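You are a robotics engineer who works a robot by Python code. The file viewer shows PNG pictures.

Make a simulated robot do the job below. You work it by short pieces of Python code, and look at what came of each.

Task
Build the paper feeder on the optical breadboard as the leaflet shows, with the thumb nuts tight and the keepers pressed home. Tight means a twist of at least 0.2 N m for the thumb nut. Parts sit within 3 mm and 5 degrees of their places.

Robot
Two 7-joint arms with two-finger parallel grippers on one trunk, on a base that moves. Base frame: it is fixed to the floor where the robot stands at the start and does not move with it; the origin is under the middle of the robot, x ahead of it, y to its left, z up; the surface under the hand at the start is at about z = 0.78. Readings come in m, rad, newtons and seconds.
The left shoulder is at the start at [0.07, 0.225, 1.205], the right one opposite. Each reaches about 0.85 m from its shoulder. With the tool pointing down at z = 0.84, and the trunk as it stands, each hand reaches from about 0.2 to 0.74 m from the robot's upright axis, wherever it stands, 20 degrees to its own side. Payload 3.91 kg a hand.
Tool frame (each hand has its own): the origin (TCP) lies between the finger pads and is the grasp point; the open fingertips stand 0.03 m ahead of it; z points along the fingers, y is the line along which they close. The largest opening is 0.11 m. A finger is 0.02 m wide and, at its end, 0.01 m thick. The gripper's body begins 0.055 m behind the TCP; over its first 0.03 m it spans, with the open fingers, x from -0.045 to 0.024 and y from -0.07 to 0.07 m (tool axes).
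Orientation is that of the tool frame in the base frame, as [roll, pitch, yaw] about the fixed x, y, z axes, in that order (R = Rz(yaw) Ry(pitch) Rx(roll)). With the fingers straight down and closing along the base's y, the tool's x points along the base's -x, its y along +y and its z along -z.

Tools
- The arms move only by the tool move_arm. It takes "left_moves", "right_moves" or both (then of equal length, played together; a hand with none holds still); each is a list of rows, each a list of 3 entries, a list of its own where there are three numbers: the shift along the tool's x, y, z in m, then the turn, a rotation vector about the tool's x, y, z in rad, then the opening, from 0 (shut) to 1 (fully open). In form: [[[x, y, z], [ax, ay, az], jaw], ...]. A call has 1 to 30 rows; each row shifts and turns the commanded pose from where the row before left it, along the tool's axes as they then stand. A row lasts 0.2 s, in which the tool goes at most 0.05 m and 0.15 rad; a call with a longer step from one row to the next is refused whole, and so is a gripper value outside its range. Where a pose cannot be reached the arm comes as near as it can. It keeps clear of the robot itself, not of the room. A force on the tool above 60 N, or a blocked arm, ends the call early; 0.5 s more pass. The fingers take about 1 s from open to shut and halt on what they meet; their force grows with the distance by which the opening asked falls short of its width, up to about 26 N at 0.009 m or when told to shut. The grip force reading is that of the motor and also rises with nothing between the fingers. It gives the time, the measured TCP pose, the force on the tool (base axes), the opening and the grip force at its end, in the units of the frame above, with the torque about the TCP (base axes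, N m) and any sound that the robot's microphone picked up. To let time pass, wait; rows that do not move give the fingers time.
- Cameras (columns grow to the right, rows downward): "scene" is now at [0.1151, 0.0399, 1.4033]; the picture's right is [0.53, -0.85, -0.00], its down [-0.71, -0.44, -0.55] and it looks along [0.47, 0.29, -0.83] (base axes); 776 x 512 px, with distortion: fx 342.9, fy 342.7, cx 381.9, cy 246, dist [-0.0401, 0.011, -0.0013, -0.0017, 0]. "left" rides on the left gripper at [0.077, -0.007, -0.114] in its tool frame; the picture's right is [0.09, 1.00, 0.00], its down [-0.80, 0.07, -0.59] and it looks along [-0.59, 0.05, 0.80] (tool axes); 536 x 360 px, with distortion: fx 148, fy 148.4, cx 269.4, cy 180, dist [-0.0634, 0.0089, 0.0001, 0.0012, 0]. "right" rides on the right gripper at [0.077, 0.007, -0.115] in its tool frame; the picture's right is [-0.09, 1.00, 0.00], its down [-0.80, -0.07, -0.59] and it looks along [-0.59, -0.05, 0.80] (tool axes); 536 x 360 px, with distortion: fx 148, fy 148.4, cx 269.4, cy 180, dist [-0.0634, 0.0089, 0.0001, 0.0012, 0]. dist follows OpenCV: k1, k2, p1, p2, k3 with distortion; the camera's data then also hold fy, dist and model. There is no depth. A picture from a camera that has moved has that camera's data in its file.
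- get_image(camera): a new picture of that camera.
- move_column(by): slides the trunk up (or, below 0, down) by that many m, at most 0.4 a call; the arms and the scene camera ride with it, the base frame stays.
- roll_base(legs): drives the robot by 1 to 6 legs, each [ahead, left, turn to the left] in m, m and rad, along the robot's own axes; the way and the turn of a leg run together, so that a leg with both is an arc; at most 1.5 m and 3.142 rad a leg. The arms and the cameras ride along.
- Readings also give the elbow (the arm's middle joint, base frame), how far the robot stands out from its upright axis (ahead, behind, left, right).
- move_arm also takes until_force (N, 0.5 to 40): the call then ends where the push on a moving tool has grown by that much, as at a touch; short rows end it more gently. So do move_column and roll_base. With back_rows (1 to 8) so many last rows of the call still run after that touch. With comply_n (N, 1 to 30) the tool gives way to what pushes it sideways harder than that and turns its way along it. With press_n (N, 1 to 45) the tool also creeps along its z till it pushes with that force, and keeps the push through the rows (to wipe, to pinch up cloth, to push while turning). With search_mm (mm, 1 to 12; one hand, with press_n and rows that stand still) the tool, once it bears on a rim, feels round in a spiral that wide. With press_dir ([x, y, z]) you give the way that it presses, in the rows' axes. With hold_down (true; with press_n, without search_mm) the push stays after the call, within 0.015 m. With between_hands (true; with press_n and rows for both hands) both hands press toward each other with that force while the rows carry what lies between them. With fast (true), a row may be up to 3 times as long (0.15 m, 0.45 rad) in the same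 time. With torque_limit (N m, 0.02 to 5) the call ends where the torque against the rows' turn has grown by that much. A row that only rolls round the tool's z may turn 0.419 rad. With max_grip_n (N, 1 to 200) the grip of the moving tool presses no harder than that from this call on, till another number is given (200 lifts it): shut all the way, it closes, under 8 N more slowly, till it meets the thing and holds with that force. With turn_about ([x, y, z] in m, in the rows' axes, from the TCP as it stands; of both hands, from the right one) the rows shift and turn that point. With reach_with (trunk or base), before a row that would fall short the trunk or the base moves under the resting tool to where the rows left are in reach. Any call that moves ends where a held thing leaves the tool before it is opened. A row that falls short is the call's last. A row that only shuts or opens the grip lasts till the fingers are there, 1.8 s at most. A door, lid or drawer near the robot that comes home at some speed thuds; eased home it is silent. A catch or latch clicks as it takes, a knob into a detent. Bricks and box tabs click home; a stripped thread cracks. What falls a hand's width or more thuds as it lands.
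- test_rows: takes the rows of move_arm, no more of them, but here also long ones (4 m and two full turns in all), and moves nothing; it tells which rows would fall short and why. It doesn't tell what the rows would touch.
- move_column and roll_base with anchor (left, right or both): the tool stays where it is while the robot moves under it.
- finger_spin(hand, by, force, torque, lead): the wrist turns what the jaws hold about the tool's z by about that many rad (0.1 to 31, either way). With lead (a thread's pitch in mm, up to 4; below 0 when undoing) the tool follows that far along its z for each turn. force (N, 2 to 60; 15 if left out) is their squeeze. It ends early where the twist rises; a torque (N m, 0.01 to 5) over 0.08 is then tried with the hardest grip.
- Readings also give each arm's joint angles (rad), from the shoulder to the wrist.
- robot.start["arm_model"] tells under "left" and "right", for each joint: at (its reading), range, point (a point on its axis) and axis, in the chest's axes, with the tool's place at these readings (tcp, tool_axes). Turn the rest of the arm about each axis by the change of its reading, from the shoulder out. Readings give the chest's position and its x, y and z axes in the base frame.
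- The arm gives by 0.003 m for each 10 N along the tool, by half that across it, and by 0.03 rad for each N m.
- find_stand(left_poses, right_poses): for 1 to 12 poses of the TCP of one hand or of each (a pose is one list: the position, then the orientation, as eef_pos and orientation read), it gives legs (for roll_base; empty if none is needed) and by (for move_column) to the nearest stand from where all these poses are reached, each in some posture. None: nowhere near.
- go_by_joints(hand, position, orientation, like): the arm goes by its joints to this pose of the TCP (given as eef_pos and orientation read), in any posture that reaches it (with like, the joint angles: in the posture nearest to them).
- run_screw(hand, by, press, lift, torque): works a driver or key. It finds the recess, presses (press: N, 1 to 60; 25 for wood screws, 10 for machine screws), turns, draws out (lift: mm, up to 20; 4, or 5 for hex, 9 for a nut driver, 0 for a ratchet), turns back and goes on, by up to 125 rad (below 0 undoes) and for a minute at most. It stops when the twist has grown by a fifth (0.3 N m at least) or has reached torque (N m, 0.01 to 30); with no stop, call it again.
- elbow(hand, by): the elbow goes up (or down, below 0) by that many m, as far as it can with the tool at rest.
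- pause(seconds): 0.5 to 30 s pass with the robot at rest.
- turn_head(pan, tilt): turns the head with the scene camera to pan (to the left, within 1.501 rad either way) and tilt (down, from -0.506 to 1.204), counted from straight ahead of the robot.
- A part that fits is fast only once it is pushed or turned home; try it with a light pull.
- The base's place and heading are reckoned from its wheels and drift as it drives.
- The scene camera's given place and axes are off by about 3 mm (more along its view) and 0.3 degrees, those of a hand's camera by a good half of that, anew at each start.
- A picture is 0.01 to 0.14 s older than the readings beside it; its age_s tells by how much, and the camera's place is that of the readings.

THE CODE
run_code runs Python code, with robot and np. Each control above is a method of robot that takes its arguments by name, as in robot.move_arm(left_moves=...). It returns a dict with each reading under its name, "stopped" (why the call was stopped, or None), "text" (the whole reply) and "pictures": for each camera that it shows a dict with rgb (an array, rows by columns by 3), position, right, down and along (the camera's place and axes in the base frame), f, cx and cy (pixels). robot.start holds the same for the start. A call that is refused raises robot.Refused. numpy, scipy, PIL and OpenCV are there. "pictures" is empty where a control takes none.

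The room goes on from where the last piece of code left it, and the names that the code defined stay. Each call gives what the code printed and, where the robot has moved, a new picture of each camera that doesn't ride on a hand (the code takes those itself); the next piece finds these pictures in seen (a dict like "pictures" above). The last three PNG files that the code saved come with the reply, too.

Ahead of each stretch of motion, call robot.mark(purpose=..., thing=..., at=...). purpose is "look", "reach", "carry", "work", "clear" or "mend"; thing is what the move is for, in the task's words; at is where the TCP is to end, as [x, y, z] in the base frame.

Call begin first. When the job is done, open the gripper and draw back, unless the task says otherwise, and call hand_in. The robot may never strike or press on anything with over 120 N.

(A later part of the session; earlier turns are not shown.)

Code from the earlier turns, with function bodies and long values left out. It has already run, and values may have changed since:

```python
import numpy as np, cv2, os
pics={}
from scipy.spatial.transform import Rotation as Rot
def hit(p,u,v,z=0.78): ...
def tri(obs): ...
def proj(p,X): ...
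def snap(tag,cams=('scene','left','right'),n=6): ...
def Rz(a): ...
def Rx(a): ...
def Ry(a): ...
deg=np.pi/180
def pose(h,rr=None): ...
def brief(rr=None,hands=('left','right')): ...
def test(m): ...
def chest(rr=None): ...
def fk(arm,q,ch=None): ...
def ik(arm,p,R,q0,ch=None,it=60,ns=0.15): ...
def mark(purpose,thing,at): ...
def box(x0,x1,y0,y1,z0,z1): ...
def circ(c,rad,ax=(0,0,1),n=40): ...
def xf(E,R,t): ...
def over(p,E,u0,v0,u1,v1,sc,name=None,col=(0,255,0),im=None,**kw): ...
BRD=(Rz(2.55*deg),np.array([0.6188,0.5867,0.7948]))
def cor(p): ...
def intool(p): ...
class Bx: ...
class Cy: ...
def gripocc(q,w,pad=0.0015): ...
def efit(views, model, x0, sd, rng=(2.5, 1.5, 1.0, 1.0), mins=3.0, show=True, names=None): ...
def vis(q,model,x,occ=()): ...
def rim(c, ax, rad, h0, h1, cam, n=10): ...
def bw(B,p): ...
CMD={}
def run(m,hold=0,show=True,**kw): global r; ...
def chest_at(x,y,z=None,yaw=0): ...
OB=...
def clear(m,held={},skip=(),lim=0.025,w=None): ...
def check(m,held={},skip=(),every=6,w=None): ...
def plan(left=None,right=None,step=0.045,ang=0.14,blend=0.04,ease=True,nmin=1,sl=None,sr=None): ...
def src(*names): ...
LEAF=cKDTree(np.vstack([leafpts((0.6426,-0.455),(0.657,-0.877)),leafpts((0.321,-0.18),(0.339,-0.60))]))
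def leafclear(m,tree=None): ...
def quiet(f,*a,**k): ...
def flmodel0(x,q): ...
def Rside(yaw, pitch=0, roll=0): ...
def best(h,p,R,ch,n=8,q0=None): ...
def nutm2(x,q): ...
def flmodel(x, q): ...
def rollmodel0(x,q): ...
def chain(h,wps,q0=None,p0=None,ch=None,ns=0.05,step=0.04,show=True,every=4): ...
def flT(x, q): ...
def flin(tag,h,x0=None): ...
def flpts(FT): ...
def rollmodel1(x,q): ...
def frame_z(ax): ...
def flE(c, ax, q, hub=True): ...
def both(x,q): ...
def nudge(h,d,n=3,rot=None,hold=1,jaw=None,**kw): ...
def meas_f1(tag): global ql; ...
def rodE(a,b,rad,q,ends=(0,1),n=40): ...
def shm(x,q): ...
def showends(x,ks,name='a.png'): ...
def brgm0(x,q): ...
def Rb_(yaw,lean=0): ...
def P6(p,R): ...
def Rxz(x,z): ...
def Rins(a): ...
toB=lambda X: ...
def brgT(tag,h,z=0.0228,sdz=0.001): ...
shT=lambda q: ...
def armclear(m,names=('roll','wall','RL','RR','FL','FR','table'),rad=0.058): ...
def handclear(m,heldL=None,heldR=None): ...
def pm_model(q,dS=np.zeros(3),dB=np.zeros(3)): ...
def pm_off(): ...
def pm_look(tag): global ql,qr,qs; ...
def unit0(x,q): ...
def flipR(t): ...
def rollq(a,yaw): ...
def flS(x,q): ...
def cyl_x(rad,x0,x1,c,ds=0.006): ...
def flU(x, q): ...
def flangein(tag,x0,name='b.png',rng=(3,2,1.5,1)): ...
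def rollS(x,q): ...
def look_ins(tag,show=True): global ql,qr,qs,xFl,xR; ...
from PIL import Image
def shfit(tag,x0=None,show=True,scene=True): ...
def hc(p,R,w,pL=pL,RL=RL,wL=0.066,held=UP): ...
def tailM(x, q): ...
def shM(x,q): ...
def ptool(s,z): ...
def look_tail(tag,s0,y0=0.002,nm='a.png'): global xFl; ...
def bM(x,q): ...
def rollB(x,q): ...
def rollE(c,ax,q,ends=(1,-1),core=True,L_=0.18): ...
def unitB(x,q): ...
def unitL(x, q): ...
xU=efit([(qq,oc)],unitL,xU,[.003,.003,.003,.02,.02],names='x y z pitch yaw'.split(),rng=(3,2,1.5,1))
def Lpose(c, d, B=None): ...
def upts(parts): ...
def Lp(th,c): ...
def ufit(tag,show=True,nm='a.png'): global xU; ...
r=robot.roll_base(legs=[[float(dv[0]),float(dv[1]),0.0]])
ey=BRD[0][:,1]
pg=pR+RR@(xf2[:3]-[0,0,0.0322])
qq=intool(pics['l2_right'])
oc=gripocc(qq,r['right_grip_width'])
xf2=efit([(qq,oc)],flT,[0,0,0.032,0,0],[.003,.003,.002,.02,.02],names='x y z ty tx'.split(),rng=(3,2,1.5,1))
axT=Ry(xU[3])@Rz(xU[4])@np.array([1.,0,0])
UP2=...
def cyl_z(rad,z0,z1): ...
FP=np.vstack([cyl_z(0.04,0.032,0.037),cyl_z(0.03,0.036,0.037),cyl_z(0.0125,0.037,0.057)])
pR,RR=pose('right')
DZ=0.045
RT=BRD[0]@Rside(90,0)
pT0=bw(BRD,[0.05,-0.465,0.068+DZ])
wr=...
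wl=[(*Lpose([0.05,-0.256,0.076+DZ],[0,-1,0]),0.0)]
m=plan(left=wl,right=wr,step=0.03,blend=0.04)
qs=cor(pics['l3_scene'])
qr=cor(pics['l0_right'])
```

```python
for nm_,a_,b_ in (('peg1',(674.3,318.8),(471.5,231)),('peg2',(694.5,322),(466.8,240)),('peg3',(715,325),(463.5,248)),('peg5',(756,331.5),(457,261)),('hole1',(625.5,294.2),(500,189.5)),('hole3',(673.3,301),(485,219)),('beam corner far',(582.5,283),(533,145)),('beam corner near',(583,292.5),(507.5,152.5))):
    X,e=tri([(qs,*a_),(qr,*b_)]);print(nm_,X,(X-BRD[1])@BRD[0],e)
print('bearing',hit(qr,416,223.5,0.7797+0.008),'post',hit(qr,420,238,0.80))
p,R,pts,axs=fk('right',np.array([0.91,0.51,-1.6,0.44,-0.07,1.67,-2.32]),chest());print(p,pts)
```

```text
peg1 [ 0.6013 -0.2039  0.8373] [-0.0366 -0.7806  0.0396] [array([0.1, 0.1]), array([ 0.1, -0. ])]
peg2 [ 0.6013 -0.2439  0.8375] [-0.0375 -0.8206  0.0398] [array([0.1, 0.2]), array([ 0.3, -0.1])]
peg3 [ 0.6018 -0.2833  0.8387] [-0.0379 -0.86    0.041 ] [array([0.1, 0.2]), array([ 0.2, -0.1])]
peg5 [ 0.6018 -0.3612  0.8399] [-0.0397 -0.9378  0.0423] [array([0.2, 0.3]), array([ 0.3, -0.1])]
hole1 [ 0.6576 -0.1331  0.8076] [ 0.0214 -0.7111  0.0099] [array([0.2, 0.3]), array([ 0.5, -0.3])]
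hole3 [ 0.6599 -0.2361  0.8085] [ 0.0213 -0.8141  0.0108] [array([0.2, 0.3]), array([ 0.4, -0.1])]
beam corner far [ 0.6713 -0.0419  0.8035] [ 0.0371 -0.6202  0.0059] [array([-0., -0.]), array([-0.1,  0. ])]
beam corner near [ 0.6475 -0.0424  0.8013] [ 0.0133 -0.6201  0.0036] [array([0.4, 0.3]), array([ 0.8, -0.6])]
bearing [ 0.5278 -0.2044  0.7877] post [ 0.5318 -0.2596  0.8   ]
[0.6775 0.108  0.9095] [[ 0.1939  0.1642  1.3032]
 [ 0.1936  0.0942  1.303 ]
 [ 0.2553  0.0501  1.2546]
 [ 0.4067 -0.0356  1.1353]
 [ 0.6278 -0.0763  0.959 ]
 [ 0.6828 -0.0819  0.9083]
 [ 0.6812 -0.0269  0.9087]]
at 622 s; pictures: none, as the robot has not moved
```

```python
OB.pop('flange2',None)
OB['beam']=[Bx(0.008,0.040,-1.02,-0.615,-0.018,0.010)];OB['pegs']=[Bx(-0.06,-0.015,-0.96,-0.76,-0.018,0.048)]
OB['plank']=[Bx(-0.25,0.16,-0.62,-0.30,-0.018,0.008)]
DZ=0.085;tl=0.09;dU=np.array([0,-np.cos(tl),np.sin(tl)]);tailB=np.array([0.05,-0.123,0.0745])
cDock=tailB+dU*0.116
RT=BRD[0]@Rside(90,0.055/deg);print(RT[:,2]@BRD[0])
tipB=cDock+dU*0.116-[0,0,0.009];print('tip',tipB)
pT0=bw(BRD,tipB+[0,0,DZ])-RT[:,2]*(0.057+0.045)
wr=[(pR+[0,0,0.04],RR,0.0),(np.array([0.45,0.105,0.94]),Rxz([0.15,0.85,0.45],[0,0.45,-0.9]),0.0),(np.array([0.60,0.09,0.975]),Rxz([0,0.35,0.93],[0,0.93,-0.35]),0.0),(pT0,RT,0.0)]
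wl=[(*Lpose(cDock+[0,-0.016,DZ],dU),0.0)]
m=plan(left=wl,right=wr,step=0.03,blend=0.04)
check(m,held={'left':UP2,'right':FP},every=3);handclear(m,heldL=UP2,heldR=FP);armclear(m,names=('wall','beam','pegs','table'));leafclear({'right_moves':m['right_moves']})
```

```text
[ 0.      0.9985 -0.055 ]
tip [ 0.05   -0.3541  0.0864]
16 rows: every row is in reach
 clearance left {}
 clearance right {'held-table': (7, 0), 'held-plank': (12, 0)}
   2 [0.625 0.301 0.959] [ 1.82  0.14 -2.24  1.5  -0.72  0.31 -1.67] e 0.000 elbow [0.49 0.57 1.37]
   5 [0.637 0.308 0.963] [ 1.83  0.16 -2.24  1.48 -0.71  0.34 -1.7 ] e 0.000 elbow [0.49 0.57 1.37]
   8 [0.649 0.314 0.967] [ 1.83  0.18 -2.25  1.45 -0.7   0.37 -1.73] e 0.000 elbow [0.49 0.58 1.37]
   11 [0.66  0.321 0.972] [ 1.83  0.19 -2.26  1.42 -0.69  0.4  -1.76] e 0.000 elbow [0.49 0.58 1.37]
   14 [0.671 0.327 0.976] [ 1.83  0.2  -2.26  1.4  -0.68  0.43 -1.79] e 0.000 elbow [0.49 0.59 1.37]
   15 [0.672 0.328 0.977] [ 1.83  0.2  -2.26  1.39 -0.68  0.44 -1.79] e 0.000 elbow [0.49 0.59 1.37]
   2 [0.36  0.136 0.893] [ 1.35  1.12 -2.09  2.39 -0.97 -0.52 -1.7 ] e 0.000 elbow [ 0.33 -0.17  1.26]
   5 [0.432 0.106 0.931] [ 1.49  1.4  -2.01  2.25 -0.87 -0.04 -2.22] e 0.000 elbow [ 0.26 -0.2   1.29]
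   8 [0.511 0.093 0.955] [ 1.48  1.37 -1.98  1.93 -0.69  0.48 -2.47] e 0.000 elbow [ 0.27 -0.2   1.29]
   11 [0.592 0.087 0.973] [ 1.33  1.16 -1.92  1.5  -0.38  1.01 -2.46] e 0.000 elbow [ 0.32 -0.17  1.26]
   14 [0.668 0.112 0.975] [ 1.07  0.84 -1.66  1.02 -0.15  1.37 -2.29] e 0.000 elbow [ 0.38 -0.12  1.2 ]
   15 [0.679 0.117 0.975] [ 1.04  0.78 -1.62  0.93 -0.14  1.42 -2.28] e 0.000 elbow [ 0.39 -0.1   1.19]
 hands {'Lheld-Rheld': (30, 15)}
 arm left {'wall': (0.076, 15)}
 arm right {'wall': (0.073, 15)}
right {'body': (np.float64(0.098), 10), 'cam': (np.float64(0.182), 10), 'fing': (np.float64(0.23), 9), 'arm': (np.float64(0.058), 13)}
at 622 s; pictures: scene
```

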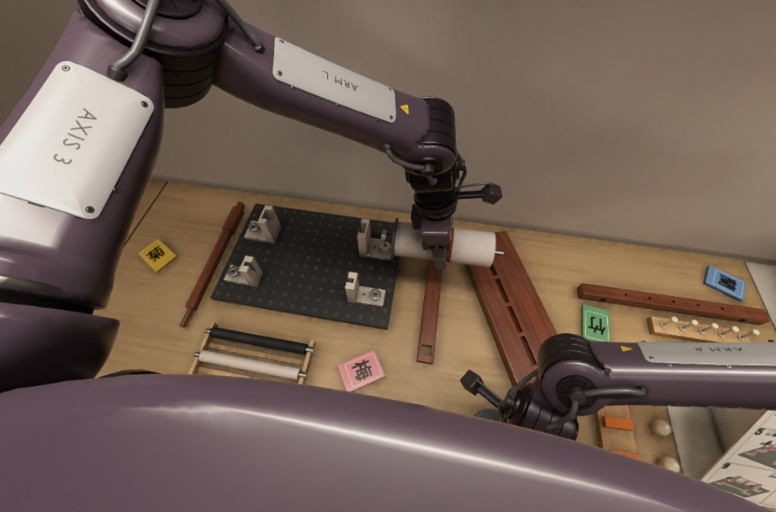

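```python
X=LEAF.data;print(X.min(0),X.max(0))
im=pics['l3_scene']['rgb'].copy();import cv2
im=cv2.resize(im,None,fx=2,fy=2)
for u,v in proj(qs,X[::3]):
    if 0<u<776 and 0<v<512: cv2.circle(im,(int(2*u),int(2*v)),1,(0,255,0),-1)
Image.fromarray(im[500:,950:]).resize((1204,1048)).save('a.png')
for dz in (0.06,0.07,0.085):
    q,e,mg,el=ik('right',pT0-[0,0,DZ],RT,[1.04,0.78,-1.62,0.93,-0.14,1.42,-2.28],chest_at(0.126,0.323,1.303-dz),ns=0);p,R,pts,axs=fk('right',q,chest_at(0.126,0.323,1.303-dz))
    print(dz,np.round(q,2),el,LEAF.query(np.linspace(pts[3],pts[4],20))[0].min())
```

```text
[ 0.321 -0.877  0.782] [ 0.792 -0.18   1.045]
0.06 [ 1.    0.72 -1.63  0.82 -0.12  1.45 -2.3 ] [ 0.395  -0.0852  1.1132] 0.10039449367327018
0.07 [ 1.02  0.75 -1.63  0.87 -0.13  1.43 -2.29] [ 0.3926 -0.0919  1.109 ] 0.0948447798299923
0.085 [ 1.04  0.78 -1.62  0.93 -0.14  1.41 -2.28] [ 0.389  -0.1008  1.1024] 0.08706720283265994
at 622 s; pictures: a.png
```

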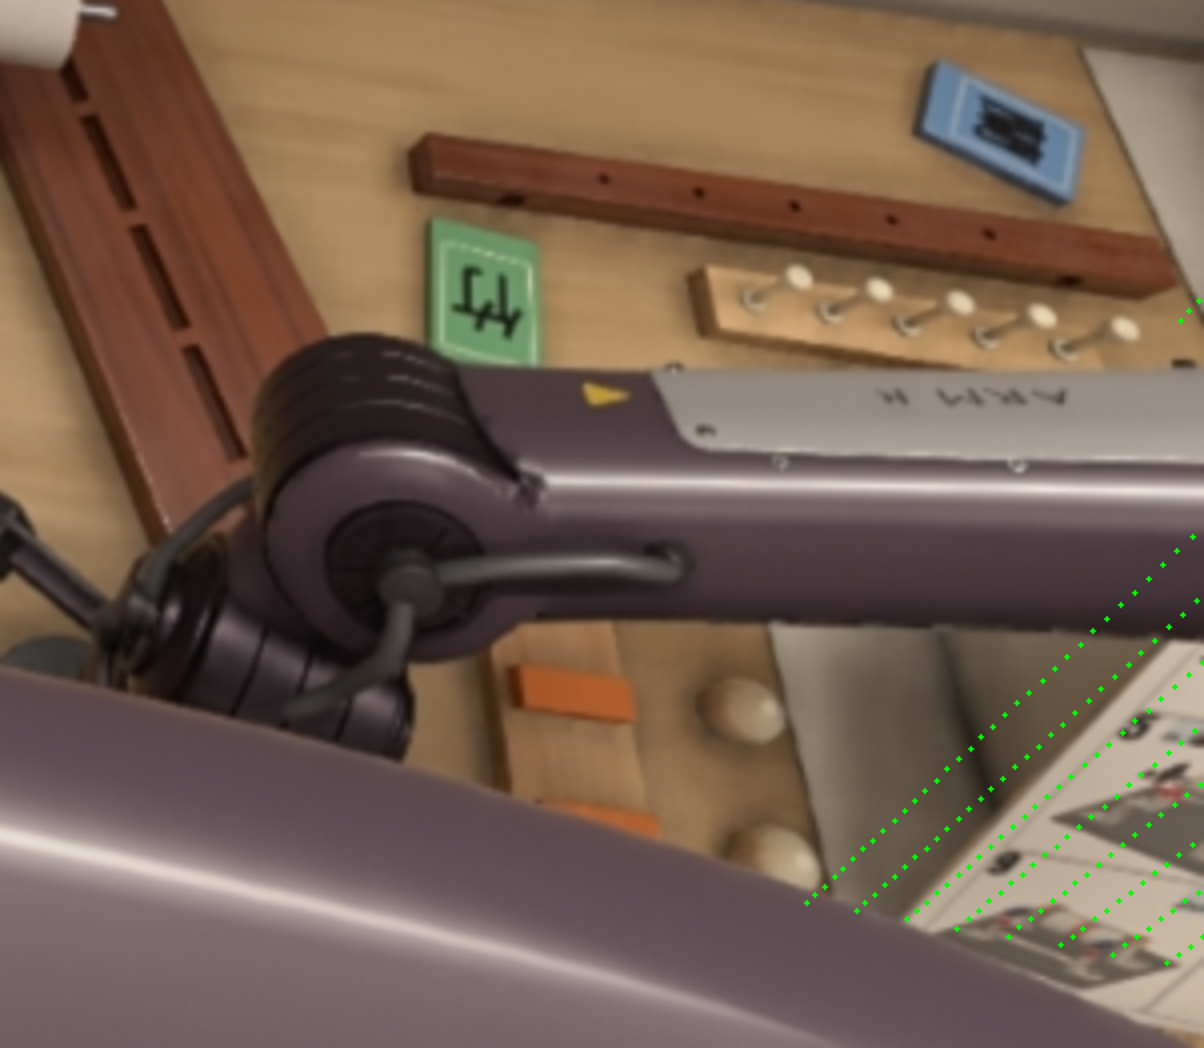

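```python
DZ=0.06
pT0=bw(BRD,tipB+[0,0,DZ])-RT[:,2]*(0.057+0.047)
wr=[(pR+[0,0,0.045],RR,0.0),(np.array([0.45,0.105,0.935]),Rxz([0.15,0.85,0.45],[0,0.45,-0.9]),0.0),(np.array([0.60,0.09,0.955]),Rxz([0,0.35,0.93],[0,0.93,-0.35]),0.0),(pT0,RT,0.0)]
wl=[(*Lpose(cDock+[0,-0.018,DZ],dU),0.0)]
m=plan(left=wl,right=wr,step=0.03,blend=0.03)
test(m);clear(m,{'left':UP2,'right':FP});handclear(m,heldL=UP2,heldR=FP);leafclear({'right_moves':m['right_moves']})
mark('carry','flange 2',pT0-[0,0,DZ])
run(m,hold=0)
print(r['right_elbow'],r['chest position'])
snap('m0');ufit('m0',False)
Image.fromarray(pics['m0_scene']['rgb'][120:400,330:776]).resize((1561,980),Image.LANCZOS).save('a.png')
```

```text
16 rows: every row is in reach
 clearance left {}
 clearance right {'held-table': (7, 0), 'held-plank': (12, 0)}
 hands {'Lheld-Rheld': (30, 15)}
right {'body': (np.float64(0.096), 10), 'cam': (np.float64(0.18), 10), 'fing': (np.float64(0.232), 9), 'arm': (np.float64(0.049), 12)}
  meas-cmd left [-1.7  0.9  0.4] [ 0.08  0.15 -0.07]
  meas-cmd right [ 1.1 -2.5 -1.7] [-0.16  0.08  0.1 ]
t 626.7 stopped None
  left [0.6741 0.3281 0.9489] rpy* [ 0.09 16.1  91.08] F [-0.2, 1.5, -5.1] M [-0.05, 0.02, 0.01] w 0.065 gf 26.5 q [ 1.74  0.21 -2.22  1.35 -0.72  0.38 -1.85]
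  right [0.6815 0.1182 0.948 ] rpy* [ -1.52  86.69 -90.1 ] F [-0.6, 0.0, -0.2] M [0.01, 0.01, 0.03] w 0.0164 gf 26.1 q [ 1.01  0.72 -1.64  0.84 -0.11  1.45 -2.29]
  > left joints allow a turn about the tool's z of: [1.396, -5.411]
  > right joints allow a turn about the tool's z of: [5.236, -1.571]
[0.3923, -0.087, 1.1735] [0.1313, 0.3216, 1.3022]
pts [114] rms 0.19
  x=3.35(0.03) y=0.20(0.08) z=7.09(0.17) pitch=-192.17(2.93) yaw=-4.98(1.38)
centre board [ 0.0482 -0.2556  0.1453] axis [ 0.0005 -0.9961  0.0887]
at 627 s; pictures: scene, a.png
```

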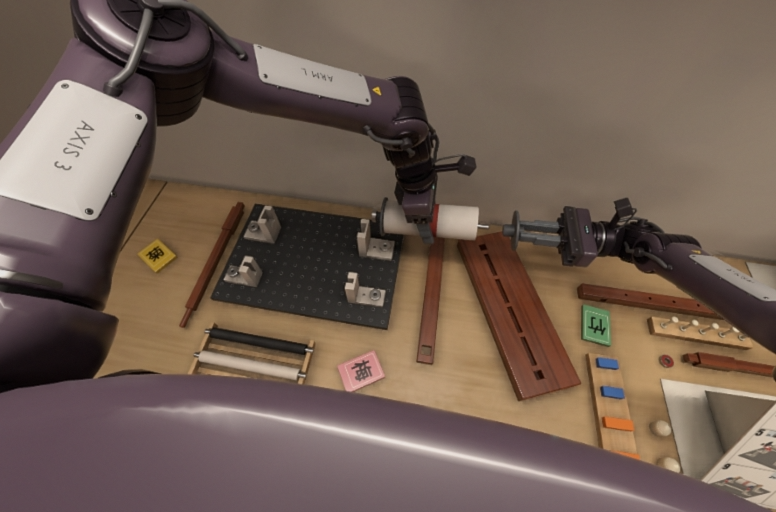

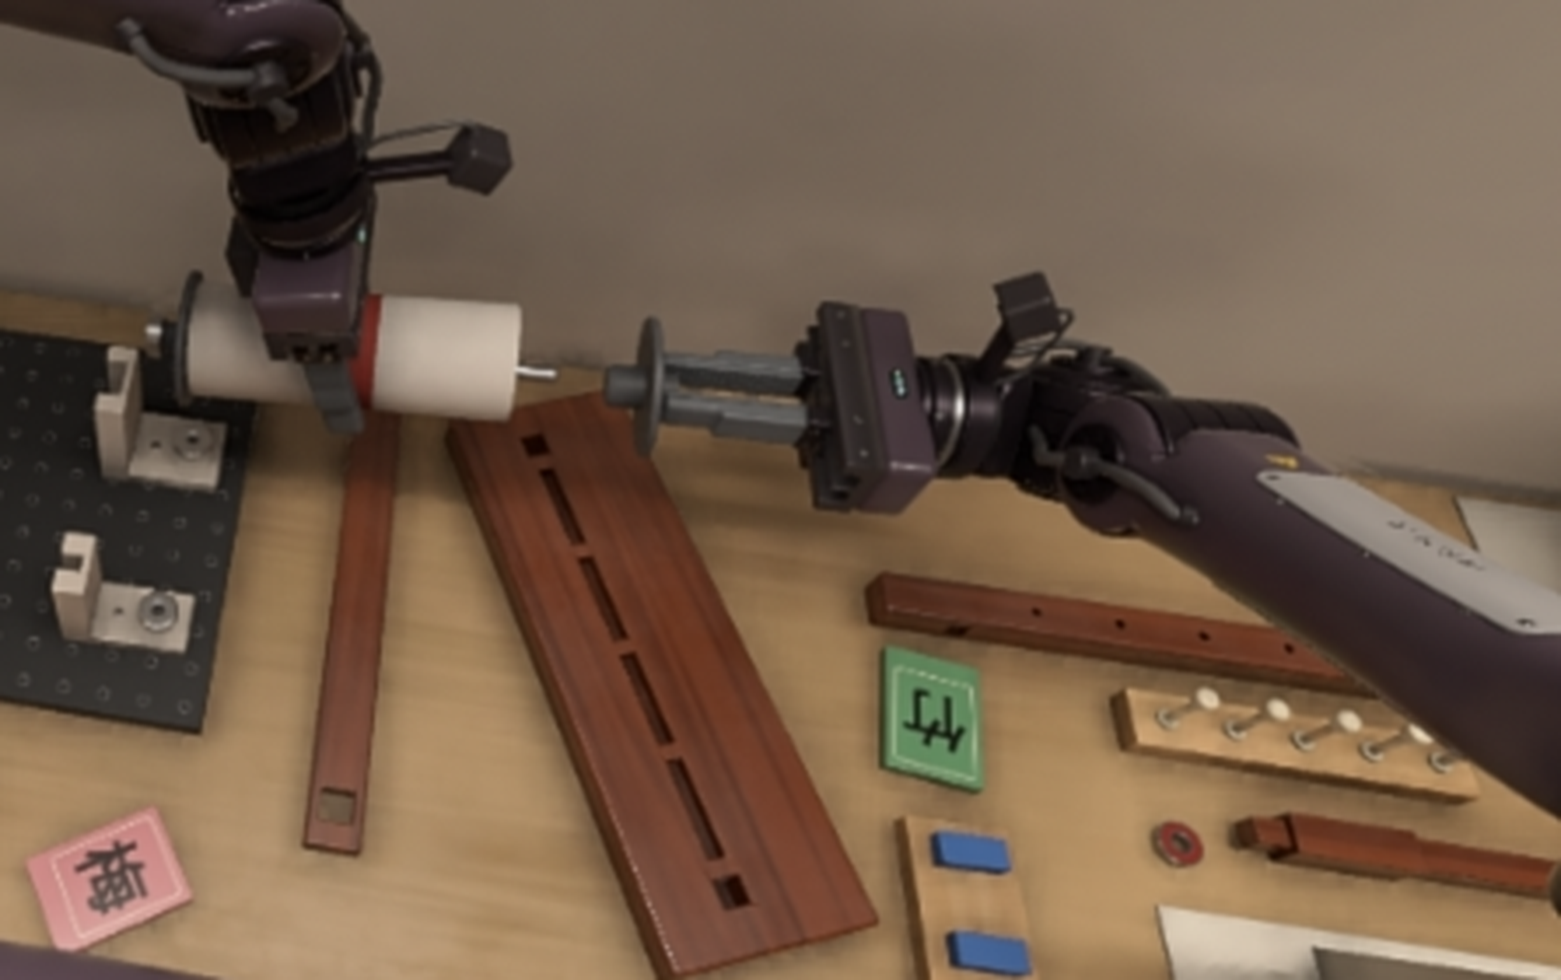

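```python
def uworld(tag=None):
    rd=pics[tag+'_left']['read'] if tag else r;pL,RLh=pose('left',rd);return pL+RLh@xU[:3],RLh@Ry(xU[3])@Rz(xU[4])@np.array([1.,0,0])
def unitS(x,q):  # roll in world: centre offset, yaw, pitch
    ax=Rz(x[3])@Rot.from_rotvec(x[4]*BRD[0][:,0]).as_matrix()@aW0;return rollE(cW0+x[:3],ax,q,ends=(1,-1),core=False)
qs=cor(pics['m0_scene']);cW0,aW0=uworld('m0');pL,RLh=pose('left')
oc=gripocc({'Rt':RLh,'tcp':pL},0.065,0.004)+[Bx(-.05,.04,-.06,.06,-.25,-.05).mv(RLh,pL)]
xs=efit([(qs,oc)],unitS,[0,0,0,0,0],[.003,.003,.002,.005,.005],names='x y z yaw pitch'.split(),rng=(2,1.5,1))
c=cW0+xs[:3];E=vis(qs,unitS,xs,oc)
E+=circ(c-aW0*0.092,0.04,aW0,n=61)+circ(c-aW0*0.111+[0,0,.002],0.013,aW0)+circ(c-aW0*0.119+[0,0,.002],0.013,aW0)
E+=xf(box(0.0253,0.0747,-0.123,-0.106,0,0.0835),*BRD)
over(qs,E,345,185,505,265,10,gamma=0.7,name='a.png')
```

```text
pts [123] rms 0.17
  x=1.64(0.40) y=0.12(0.12) z=-1.40(0.53) yaw=3.24(3.04) pitch=-0.94(3.83)
at 627 s; pictures: a.png
```

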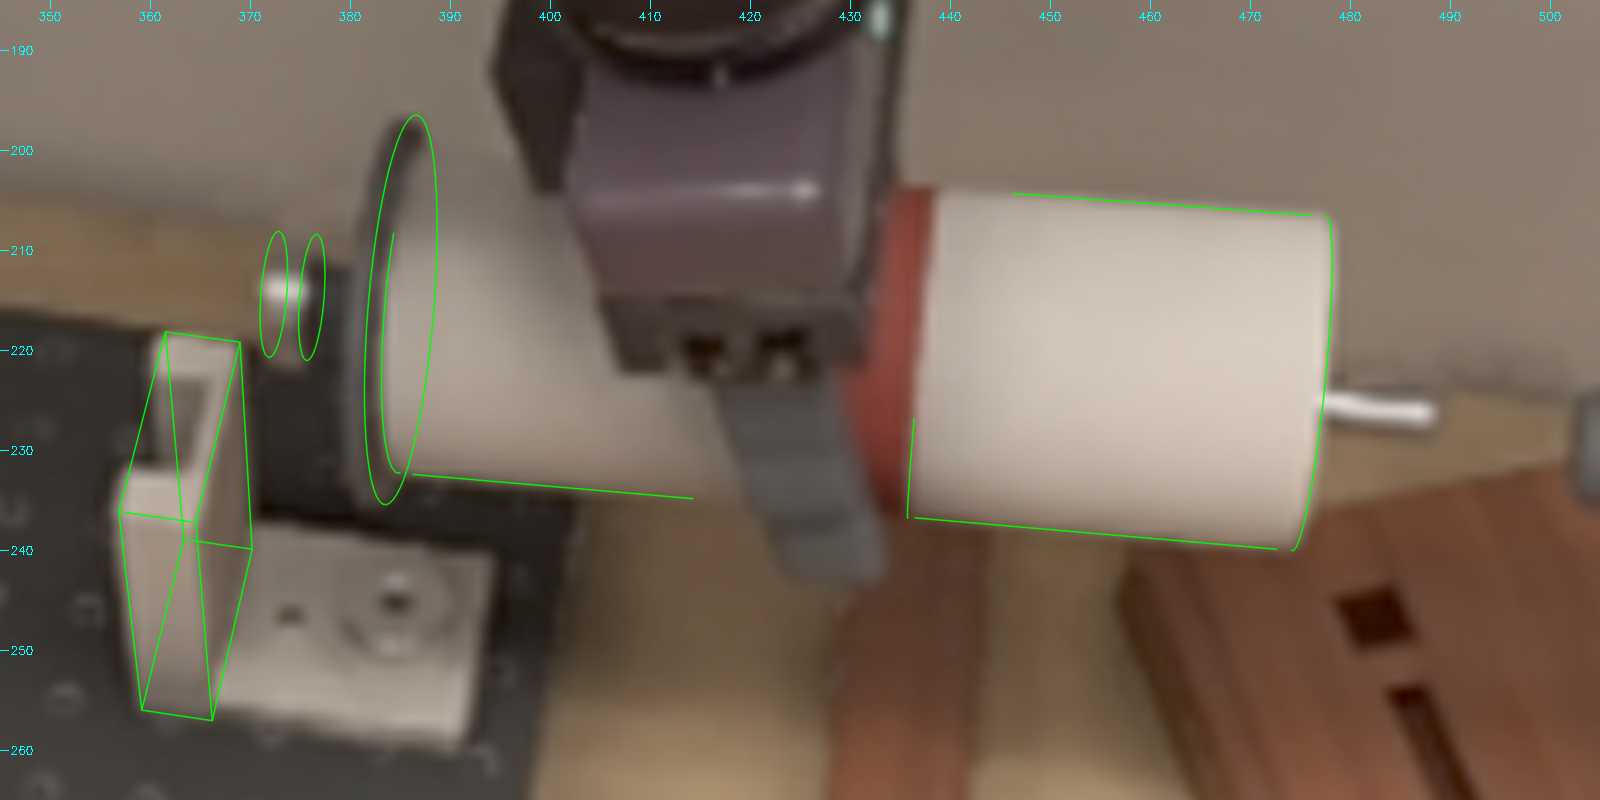

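```python
mark('carry','roll unit',pose('left')[0]-[0,0,DZ])
r=robot.move_column(by=-DZ);CMD.clear();brief();print(r['right_elbow'],r['chest position'])
snap('m1');ufit('m1',False)
qs=cor(pics['m1_scene']);cW0,aW0=uworld('m1');pL,RLh=pose('left')
oc=gripocc({'Rt':RLh,'tcp':pL},0.065,0.004)+[Bx(-.05,.04,-.06,.06,-.25,-.05).mv(RLh,pL)]
xs=efit([(qs,oc)],unitS,[0,0,0,0,0],[.003,.003,.002,.005,.005],names='x y z yaw pitch'.split(),rng=(2,1.5,1))
c=cW0+xs[:3];E=vis(qs,unitS,xs,oc)
E+=circ(c-aW0*0.092,0.04,aW0,n=61)+circ(c-aW0*0.111+[0,0,.002],0.013,aW0)+circ(c-aW0*0.119+[0,0,.002],0.013,aW0)
E+=xf(box(0.0253,0.0747,-0.123,-0.106,0,0.0835),*BRD);print('tail',(c-aW0*0.121+[0,0,.002]-BRD[1])@BRD[0])
over(qs,E,345,175,505,255,10,gamma=0.7,name='a.png')
Image.fromarray(pics['m1_right']['rgb'][60:220,190:350]).resize((960,960),Image.LANCZOS).save('b.png')
```

```text
t 628.0 stopped None
  left [0.6755 0.3276 0.8893] rpy* [ 0.09 16.1  91.08] F [0.6, -0.7, -4.7] M [-0.02, 0.02, 0.0] w 0.065 gf 26.3 q [ 1.74  0.2  -2.22  1.35 -0.72  0.38 -1.85]
  right [0.6812 0.1177 0.887 ] rpy* [ -0.89  86.57 -89.59] F [-0.5, 0.1, -1.2] M [-0.01, 0.02, -0.05] w 0.0164 gf 26.5 q [ 1.    0.72 -1.65  0.83 -0.07  1.46 -2.26]
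[0.3914, -0.0849, 1.1165] [0.1295, 0.3219, 1.2465]
pts [118] rms 0.19
  x=3.35(0.03) y=0.08(0.07) z=7.00(0.17) pitch=-193.70(2.87) yaw=-3.24(1.29)
centre board [ 0.0497 -0.2561  0.0858] axis [-0.0013 -0.9962  0.0872]
pts [125] rms 0.16
  x=-0.38(0.40) y=0.11(0.12) z=-0.84(0.53) yaw=4.31(3.00) pitch=-1.01(3.80)
tail [ 0.0495 -0.1354  0.0764]
at 628 s; pictures: scene, a.png, b.png
```

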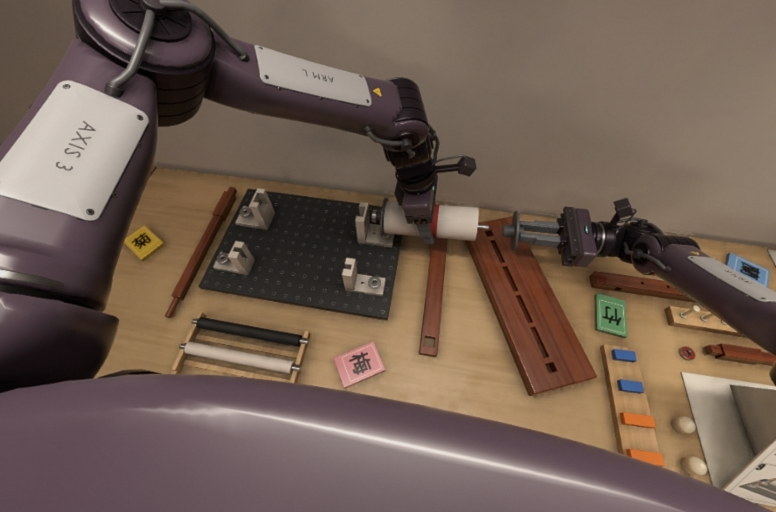

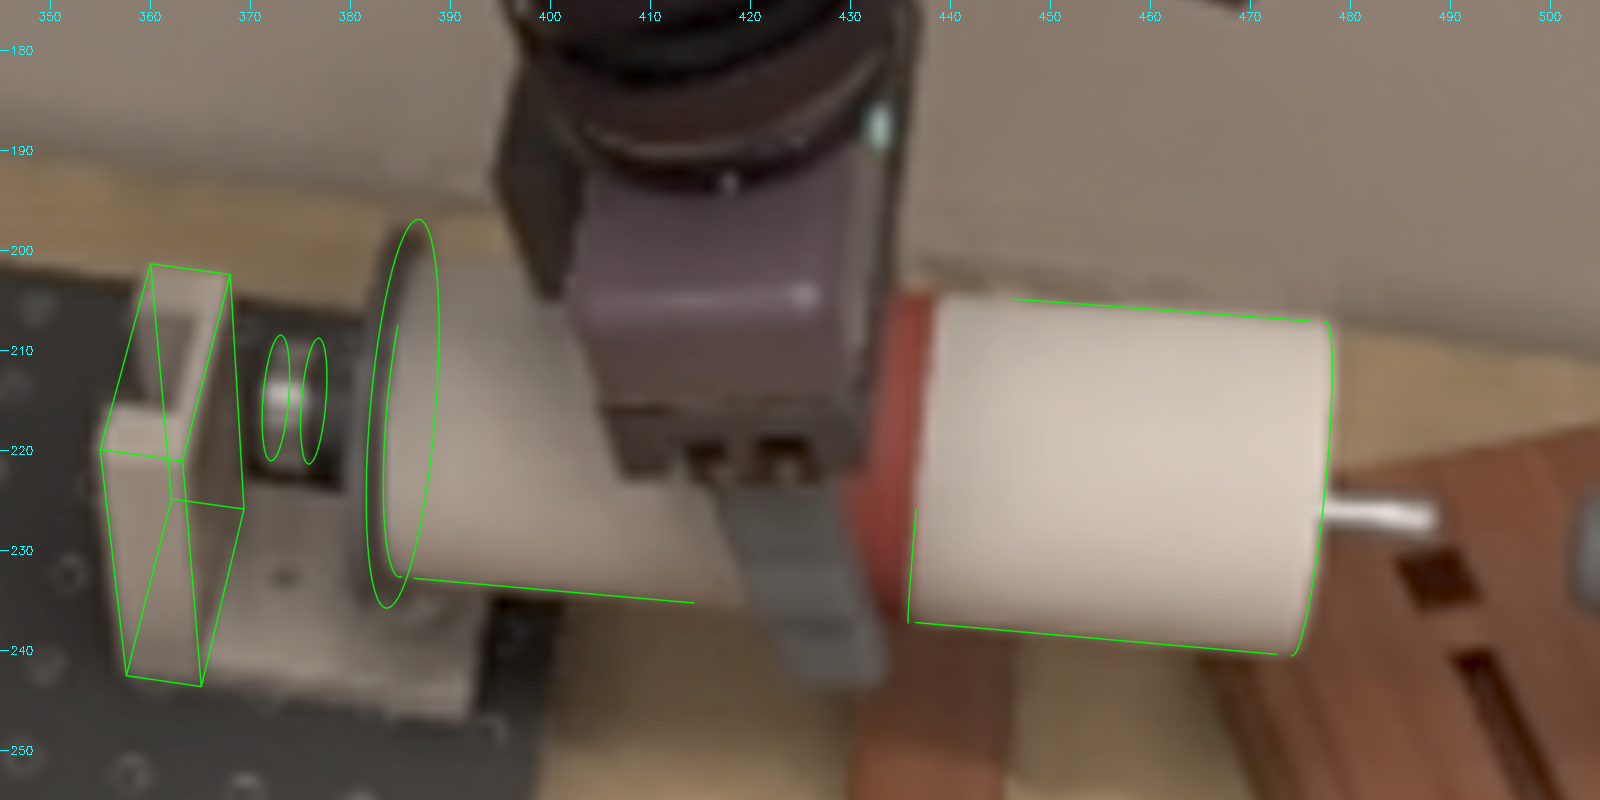

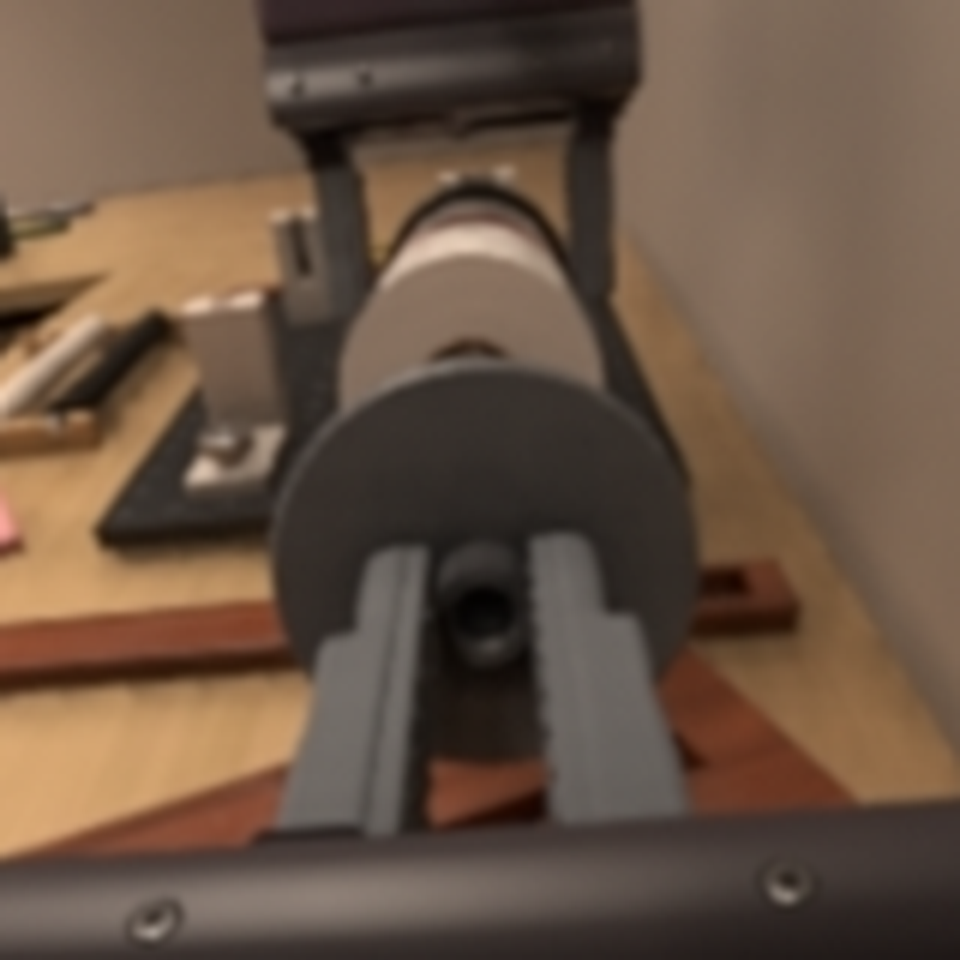

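```python
pL,RLh=pose('left');CMD['left']=(pL,RLh)
mark('carry','roll unit against the bracket',pL+ey*0.017)
f=lambda v:[list(map(float,RLh.T@v)),[0,0,0],0.0]
run({'left_moves':[f(ey*0.005-np.array([0,0,0.0004]))]*2+[f(ey*0.0012)]*9},hold=2,until_force=4)
print(r['left_mean force'])
snap('m2');ufit('m2',False)
def dockview(tag,nm='a.png'):
    global cW0,aW0,xs
    qs=cor(pics[tag+'_scene']);cW0,aW0=uworld(tag);pL,RLh=pose('left',pics[tag+'_left']['read'])
    oc=gripocc({'Rt':RLh,'tcp':pL},0.065,0.004)+[Bx(-.05,.04,-.06,.06,-.25,-.05).mv(RLh,pL)]
    xs=efit([(qs,oc)],unitS,[0,0,0,0,0],[.003,.003,.002,.005,.005],names='x y z yaw pitch'.split(),rng=(2,1.5,1))
    c=cW0+xs[:3];E=vis(qs,unitS,xs,oc)
    E+=circ(c-aW0*0.090,0.04,aW0,n=61)+circ(c-aW0*0.108+[0,0,.001],0.013,aW0)+circ(c-aW0*0.116+[0,0,.001],0.013,aW0)+circ(c+aW0*0.116-[0,0,0.009],0.005,aW0)
    E+=xf(box(0.0253,0.0747,-0.123,-0.106,0,0.0835),*BRD);print('roll centre (scene)',(c-BRD[1])@BRD[0])
    over(qs,E,345,175,505,255,10,gamma=0.7,name=nm)
dockview('m2')
Image.fromarray(np.hstack([pics['m1_left']['rgb'][0:70,230:330],pics['m2_left']['rgb'][0:70,230:330]])).resize((1600,560),Image.LANCZOS).save('b.png')
```

```text
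t 630.5 stopped stopped in row 10 (left hand): the force on the tool changed by as much as was asked; the commanded pose now lies on the row's line, as far along as the tool got
  left [0.6742 0.3427 0.8874] rpy* [ 0.09 16.33 90.85] F [-0.8, -2.9, -4.0] M [0.02, -0.02, -0.04] w 0.065 gf 26.0 q [ 1.75  0.25 -2.23  1.38 -0.7   0.38 -1.87]
  > left joints allow a turn about the tool's z of: [1.396, -5.411]
  > stopped in row 10 (left hand): the force on the tool changed by as much as was asked; the commanded pose now lies on the row's line, as far along as the tool got
Traceback (most recent call last):
  File "code234", line 5, in <module>
    print(r['left_mean force'])
          ~^^^^^^^^^^^^^^^^^^^
KeyError: 'left_mean force'
at 630 s; pictures: scene
```

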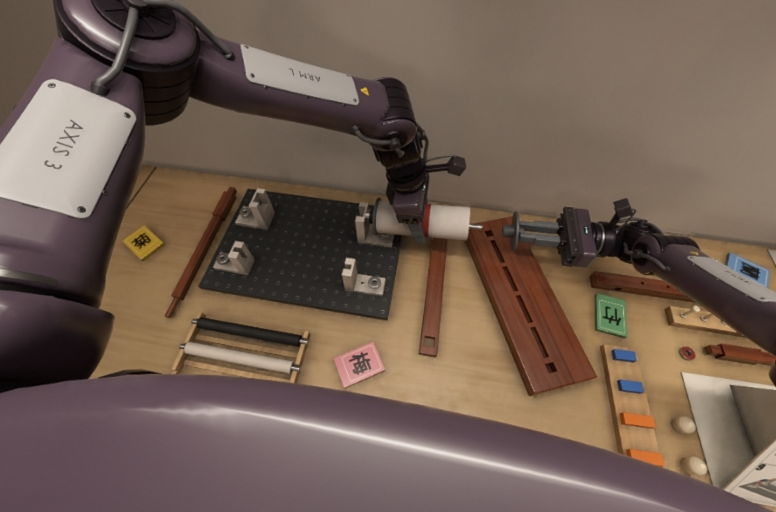

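```python
snap('m2');ufit('m2',False)
def dockview(tag,nm='a.png'):
    global cW0,aW0,xs
    qs=cor(pics[tag+'_scene']);cW0,aW0=uworld(tag);pL,RLh=pose('left',pics[tag+'_left']['read'])
    oc=gripocc({'Rt':RLh,'tcp':pL},0.065,0.004)+[Bx(-.05,.04,-.06,.06,-.25,-.05).mv(RLh,pL)]
    xs=efit([(qs,oc)],unitS,[0,0,0,0,0],[.003,.003,.002,.005,.005],names='x y z yaw pitch'.split(),rng=(2,1.5,1))
    c=cW0+xs[:3];E=vis(qs,unitS,xs,oc)
    E+=circ(c-aW0*0.090,0.04,aW0,n=61)+circ(c-aW0*0.108+[0,0,.001],0.013,aW0)+circ(c-aW0*0.116+[0,0,.001],0.013,aW0)+circ(c+aW0*0.116-[0,0,0.009],0.005,aW0)
    E+=xf(box(0.0253,0.0747,-0.123,-0.106,0,0.0835),*BRD);print('roll centre (scene)',(c-BRD[1])@BRD[0])
    over(qs,E,345,175,505,255,10,gamma=0.7,name=nm)
dockview('m2')
qq=intool(pics['m2_left']);axT=Ry(xU[3])@Rz(xU[4])@np.array([1.,0,0]);cU=xU[:3].copy();AU=Rxz(axT,np.cross(np.cross(axT,[0,0,1.]),axT))
tT=cU+AU@[0.116,0,0.009];sd_=AU@[1,0,0.043];sd_/=np.linalg.norm(sd_)
over(qq,rodE(tT-sd_*0.03,tT,0.005,qq,ends=(1,))[0],245,0,315,50,16,gamma=0.7,name='b.png')
over(qq,[],245,0,315,50,16,gamma=0.7,name='c.png')
```

```text
pts [116] rms 0.18
  x=3.34(0.03) y=0.11(0.08) z=7.02(0.17) pitch=-194.00(2.91) yaw=-3.55(1.29)
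centre board [ 0.0487 -0.241   0.0839] axis [-0.0049 -0.9959  0.0909]
pts [119] rms 0.15
  x=0.54(0.41) y=0.54(0.12) z=-1.00(0.55) yaw=4.98(2.98) pitch=-2.83(3.78)
roll centre (scene) [ 0.0493 -0.2404  0.0829]
at 630 s; pictures: a.png, b.png, c.png
```

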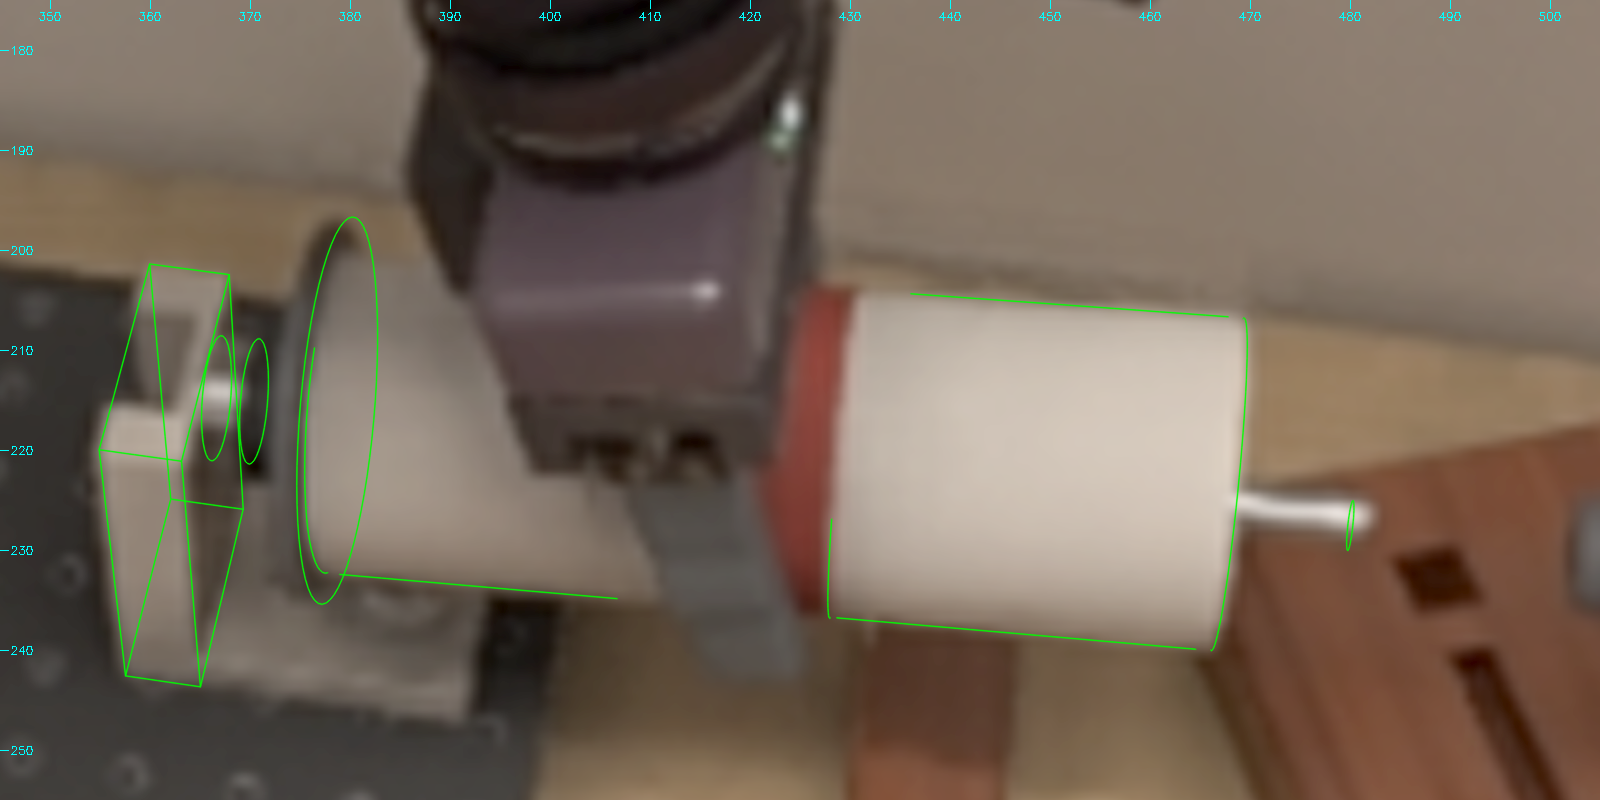

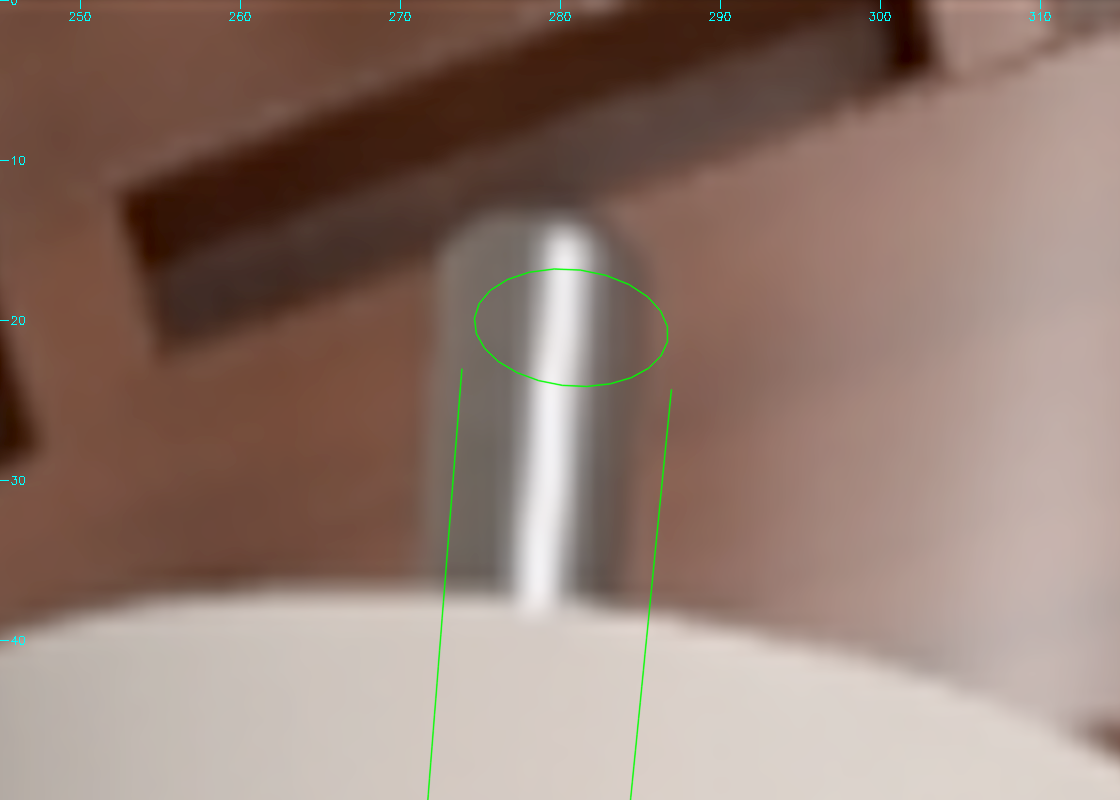

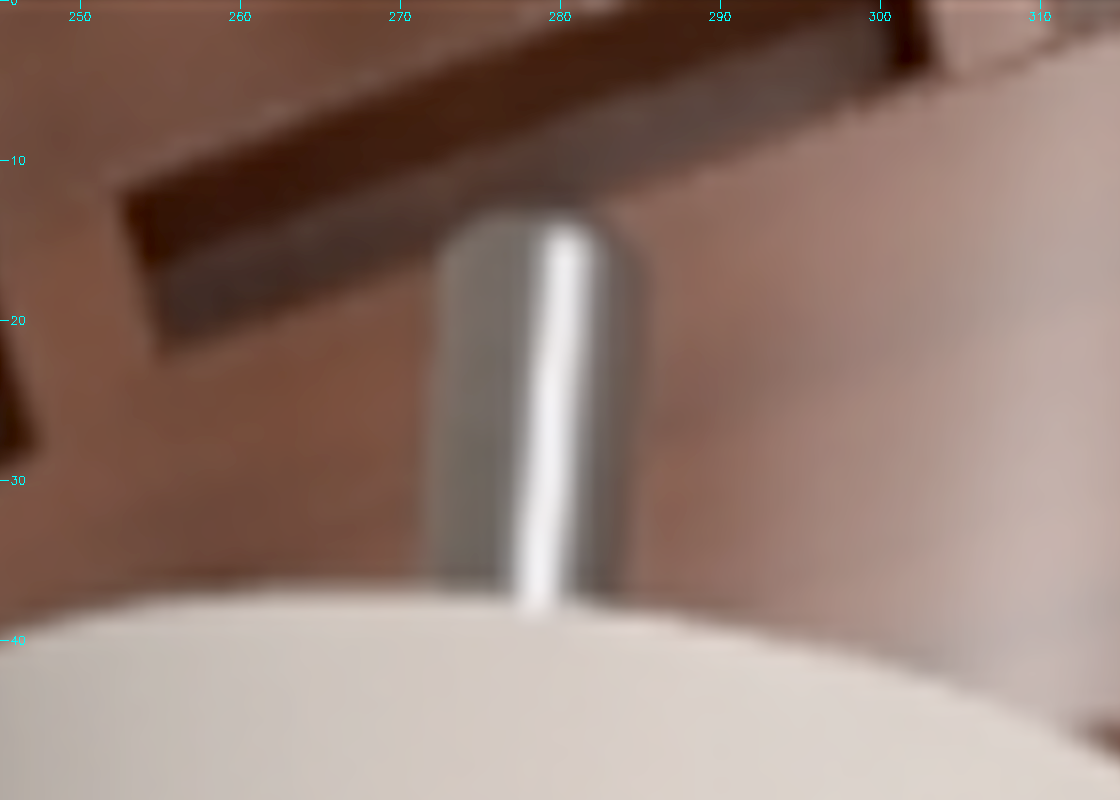

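```python
def tipM(x,q):   # tip in the unit's axes (x along, y aside, z down), in the left tool frame
    t=cU+AU@x[:3];d=t-(cU+AU@[-0.095,0,0]);d/=np.linalg.norm(d)
    E=rim(t,-d,0.005,0.0015,0.022,q['position'],n=30)+circ(t-d*0.001,0.005,d,n=41)
    return E,[Cy(0.0049,0.0012,0.04,frame_z(-d),t),Cy(0.033,-0.09,0.09,frame_z(axT),cU)]
def tipfit(tag,x0,sdz=0.0003,occ=[]):
    qq=intool(pics[tag+'_left']);x=efit([(qq,occ)],tipM,x0,[.002,.002,sdz],names='along aside down'.split(),rng=(1.5,1.2,1),mins=1.5);return x,qq
xt,qq=tipfit('m2',[0.1195,-0.0012,0.009]);over(qq,vis(qq,tipM,xt),245,0,315,50,14,gamma=0.7,name='b.png')
def endfit(tag,nm='a.png',occ2=True):
    global xf2
    qq=intool(pics[tag+'_right']);rd=pics[tag+'_right']['read'];pR,RR=pose('right',rd);c,a=uworld(tag);oc=gripocc(qq,rd['right_grip_width'])
    xf2=efit([(qq,oc)],flT,xf2,[.002,.002,.001,.02,.02],names='x y z ty tx'.split(),rng=(2,1.5,1))
    aT=RR.T@a;e0=RR.T@(c+a*0.09-pR);Rm=Ry(xf2[3])@Rx(xf2[4])
    oc2=oc+[Cy(0.0412,-0.001,0.006,Rm,xf2[:3])]
    M=lambda x,q:(circ(x[:3],0.033,aT,n=181)+circ(x[:3],0.0127,aT,n=61),[])
    x=efit([(qq,oc2)],M,e0,[.002,.002,.0012],names='x y z'.split(),rng=(2,1.5,1),mins=2);print('kinematic',e0*1000,'axis in R tool',-aT)
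    over(qq,vis(qq,M,x,oc2)+vis(qq,flT,xf2,oc),225,85,315,170,12,gamma=0.7,name=nm);return x,aT
xe,aT=endfit('m2')
```

```text
pts [55] rms 0.14
  along=118.68(0.16) aside=-1.43(0.06) down=8.95(0.29)
pts [95] rms 0.27
  x=-1.35(0.14) y=-0.03(0.08) z=34.30(0.28) ty=-87.80(5.81) tx=-13.35(7.85)
pts [99] rms 0.21
  x=10.17(0.14) y=-3.22(0.11) z=127.49(0.81)
kinematic [ 10.2212  -1.995  129.1295] axis in R tool [-0.0342  0.0078  0.9994]
at 630 s; pictures: b.png, a.png
```

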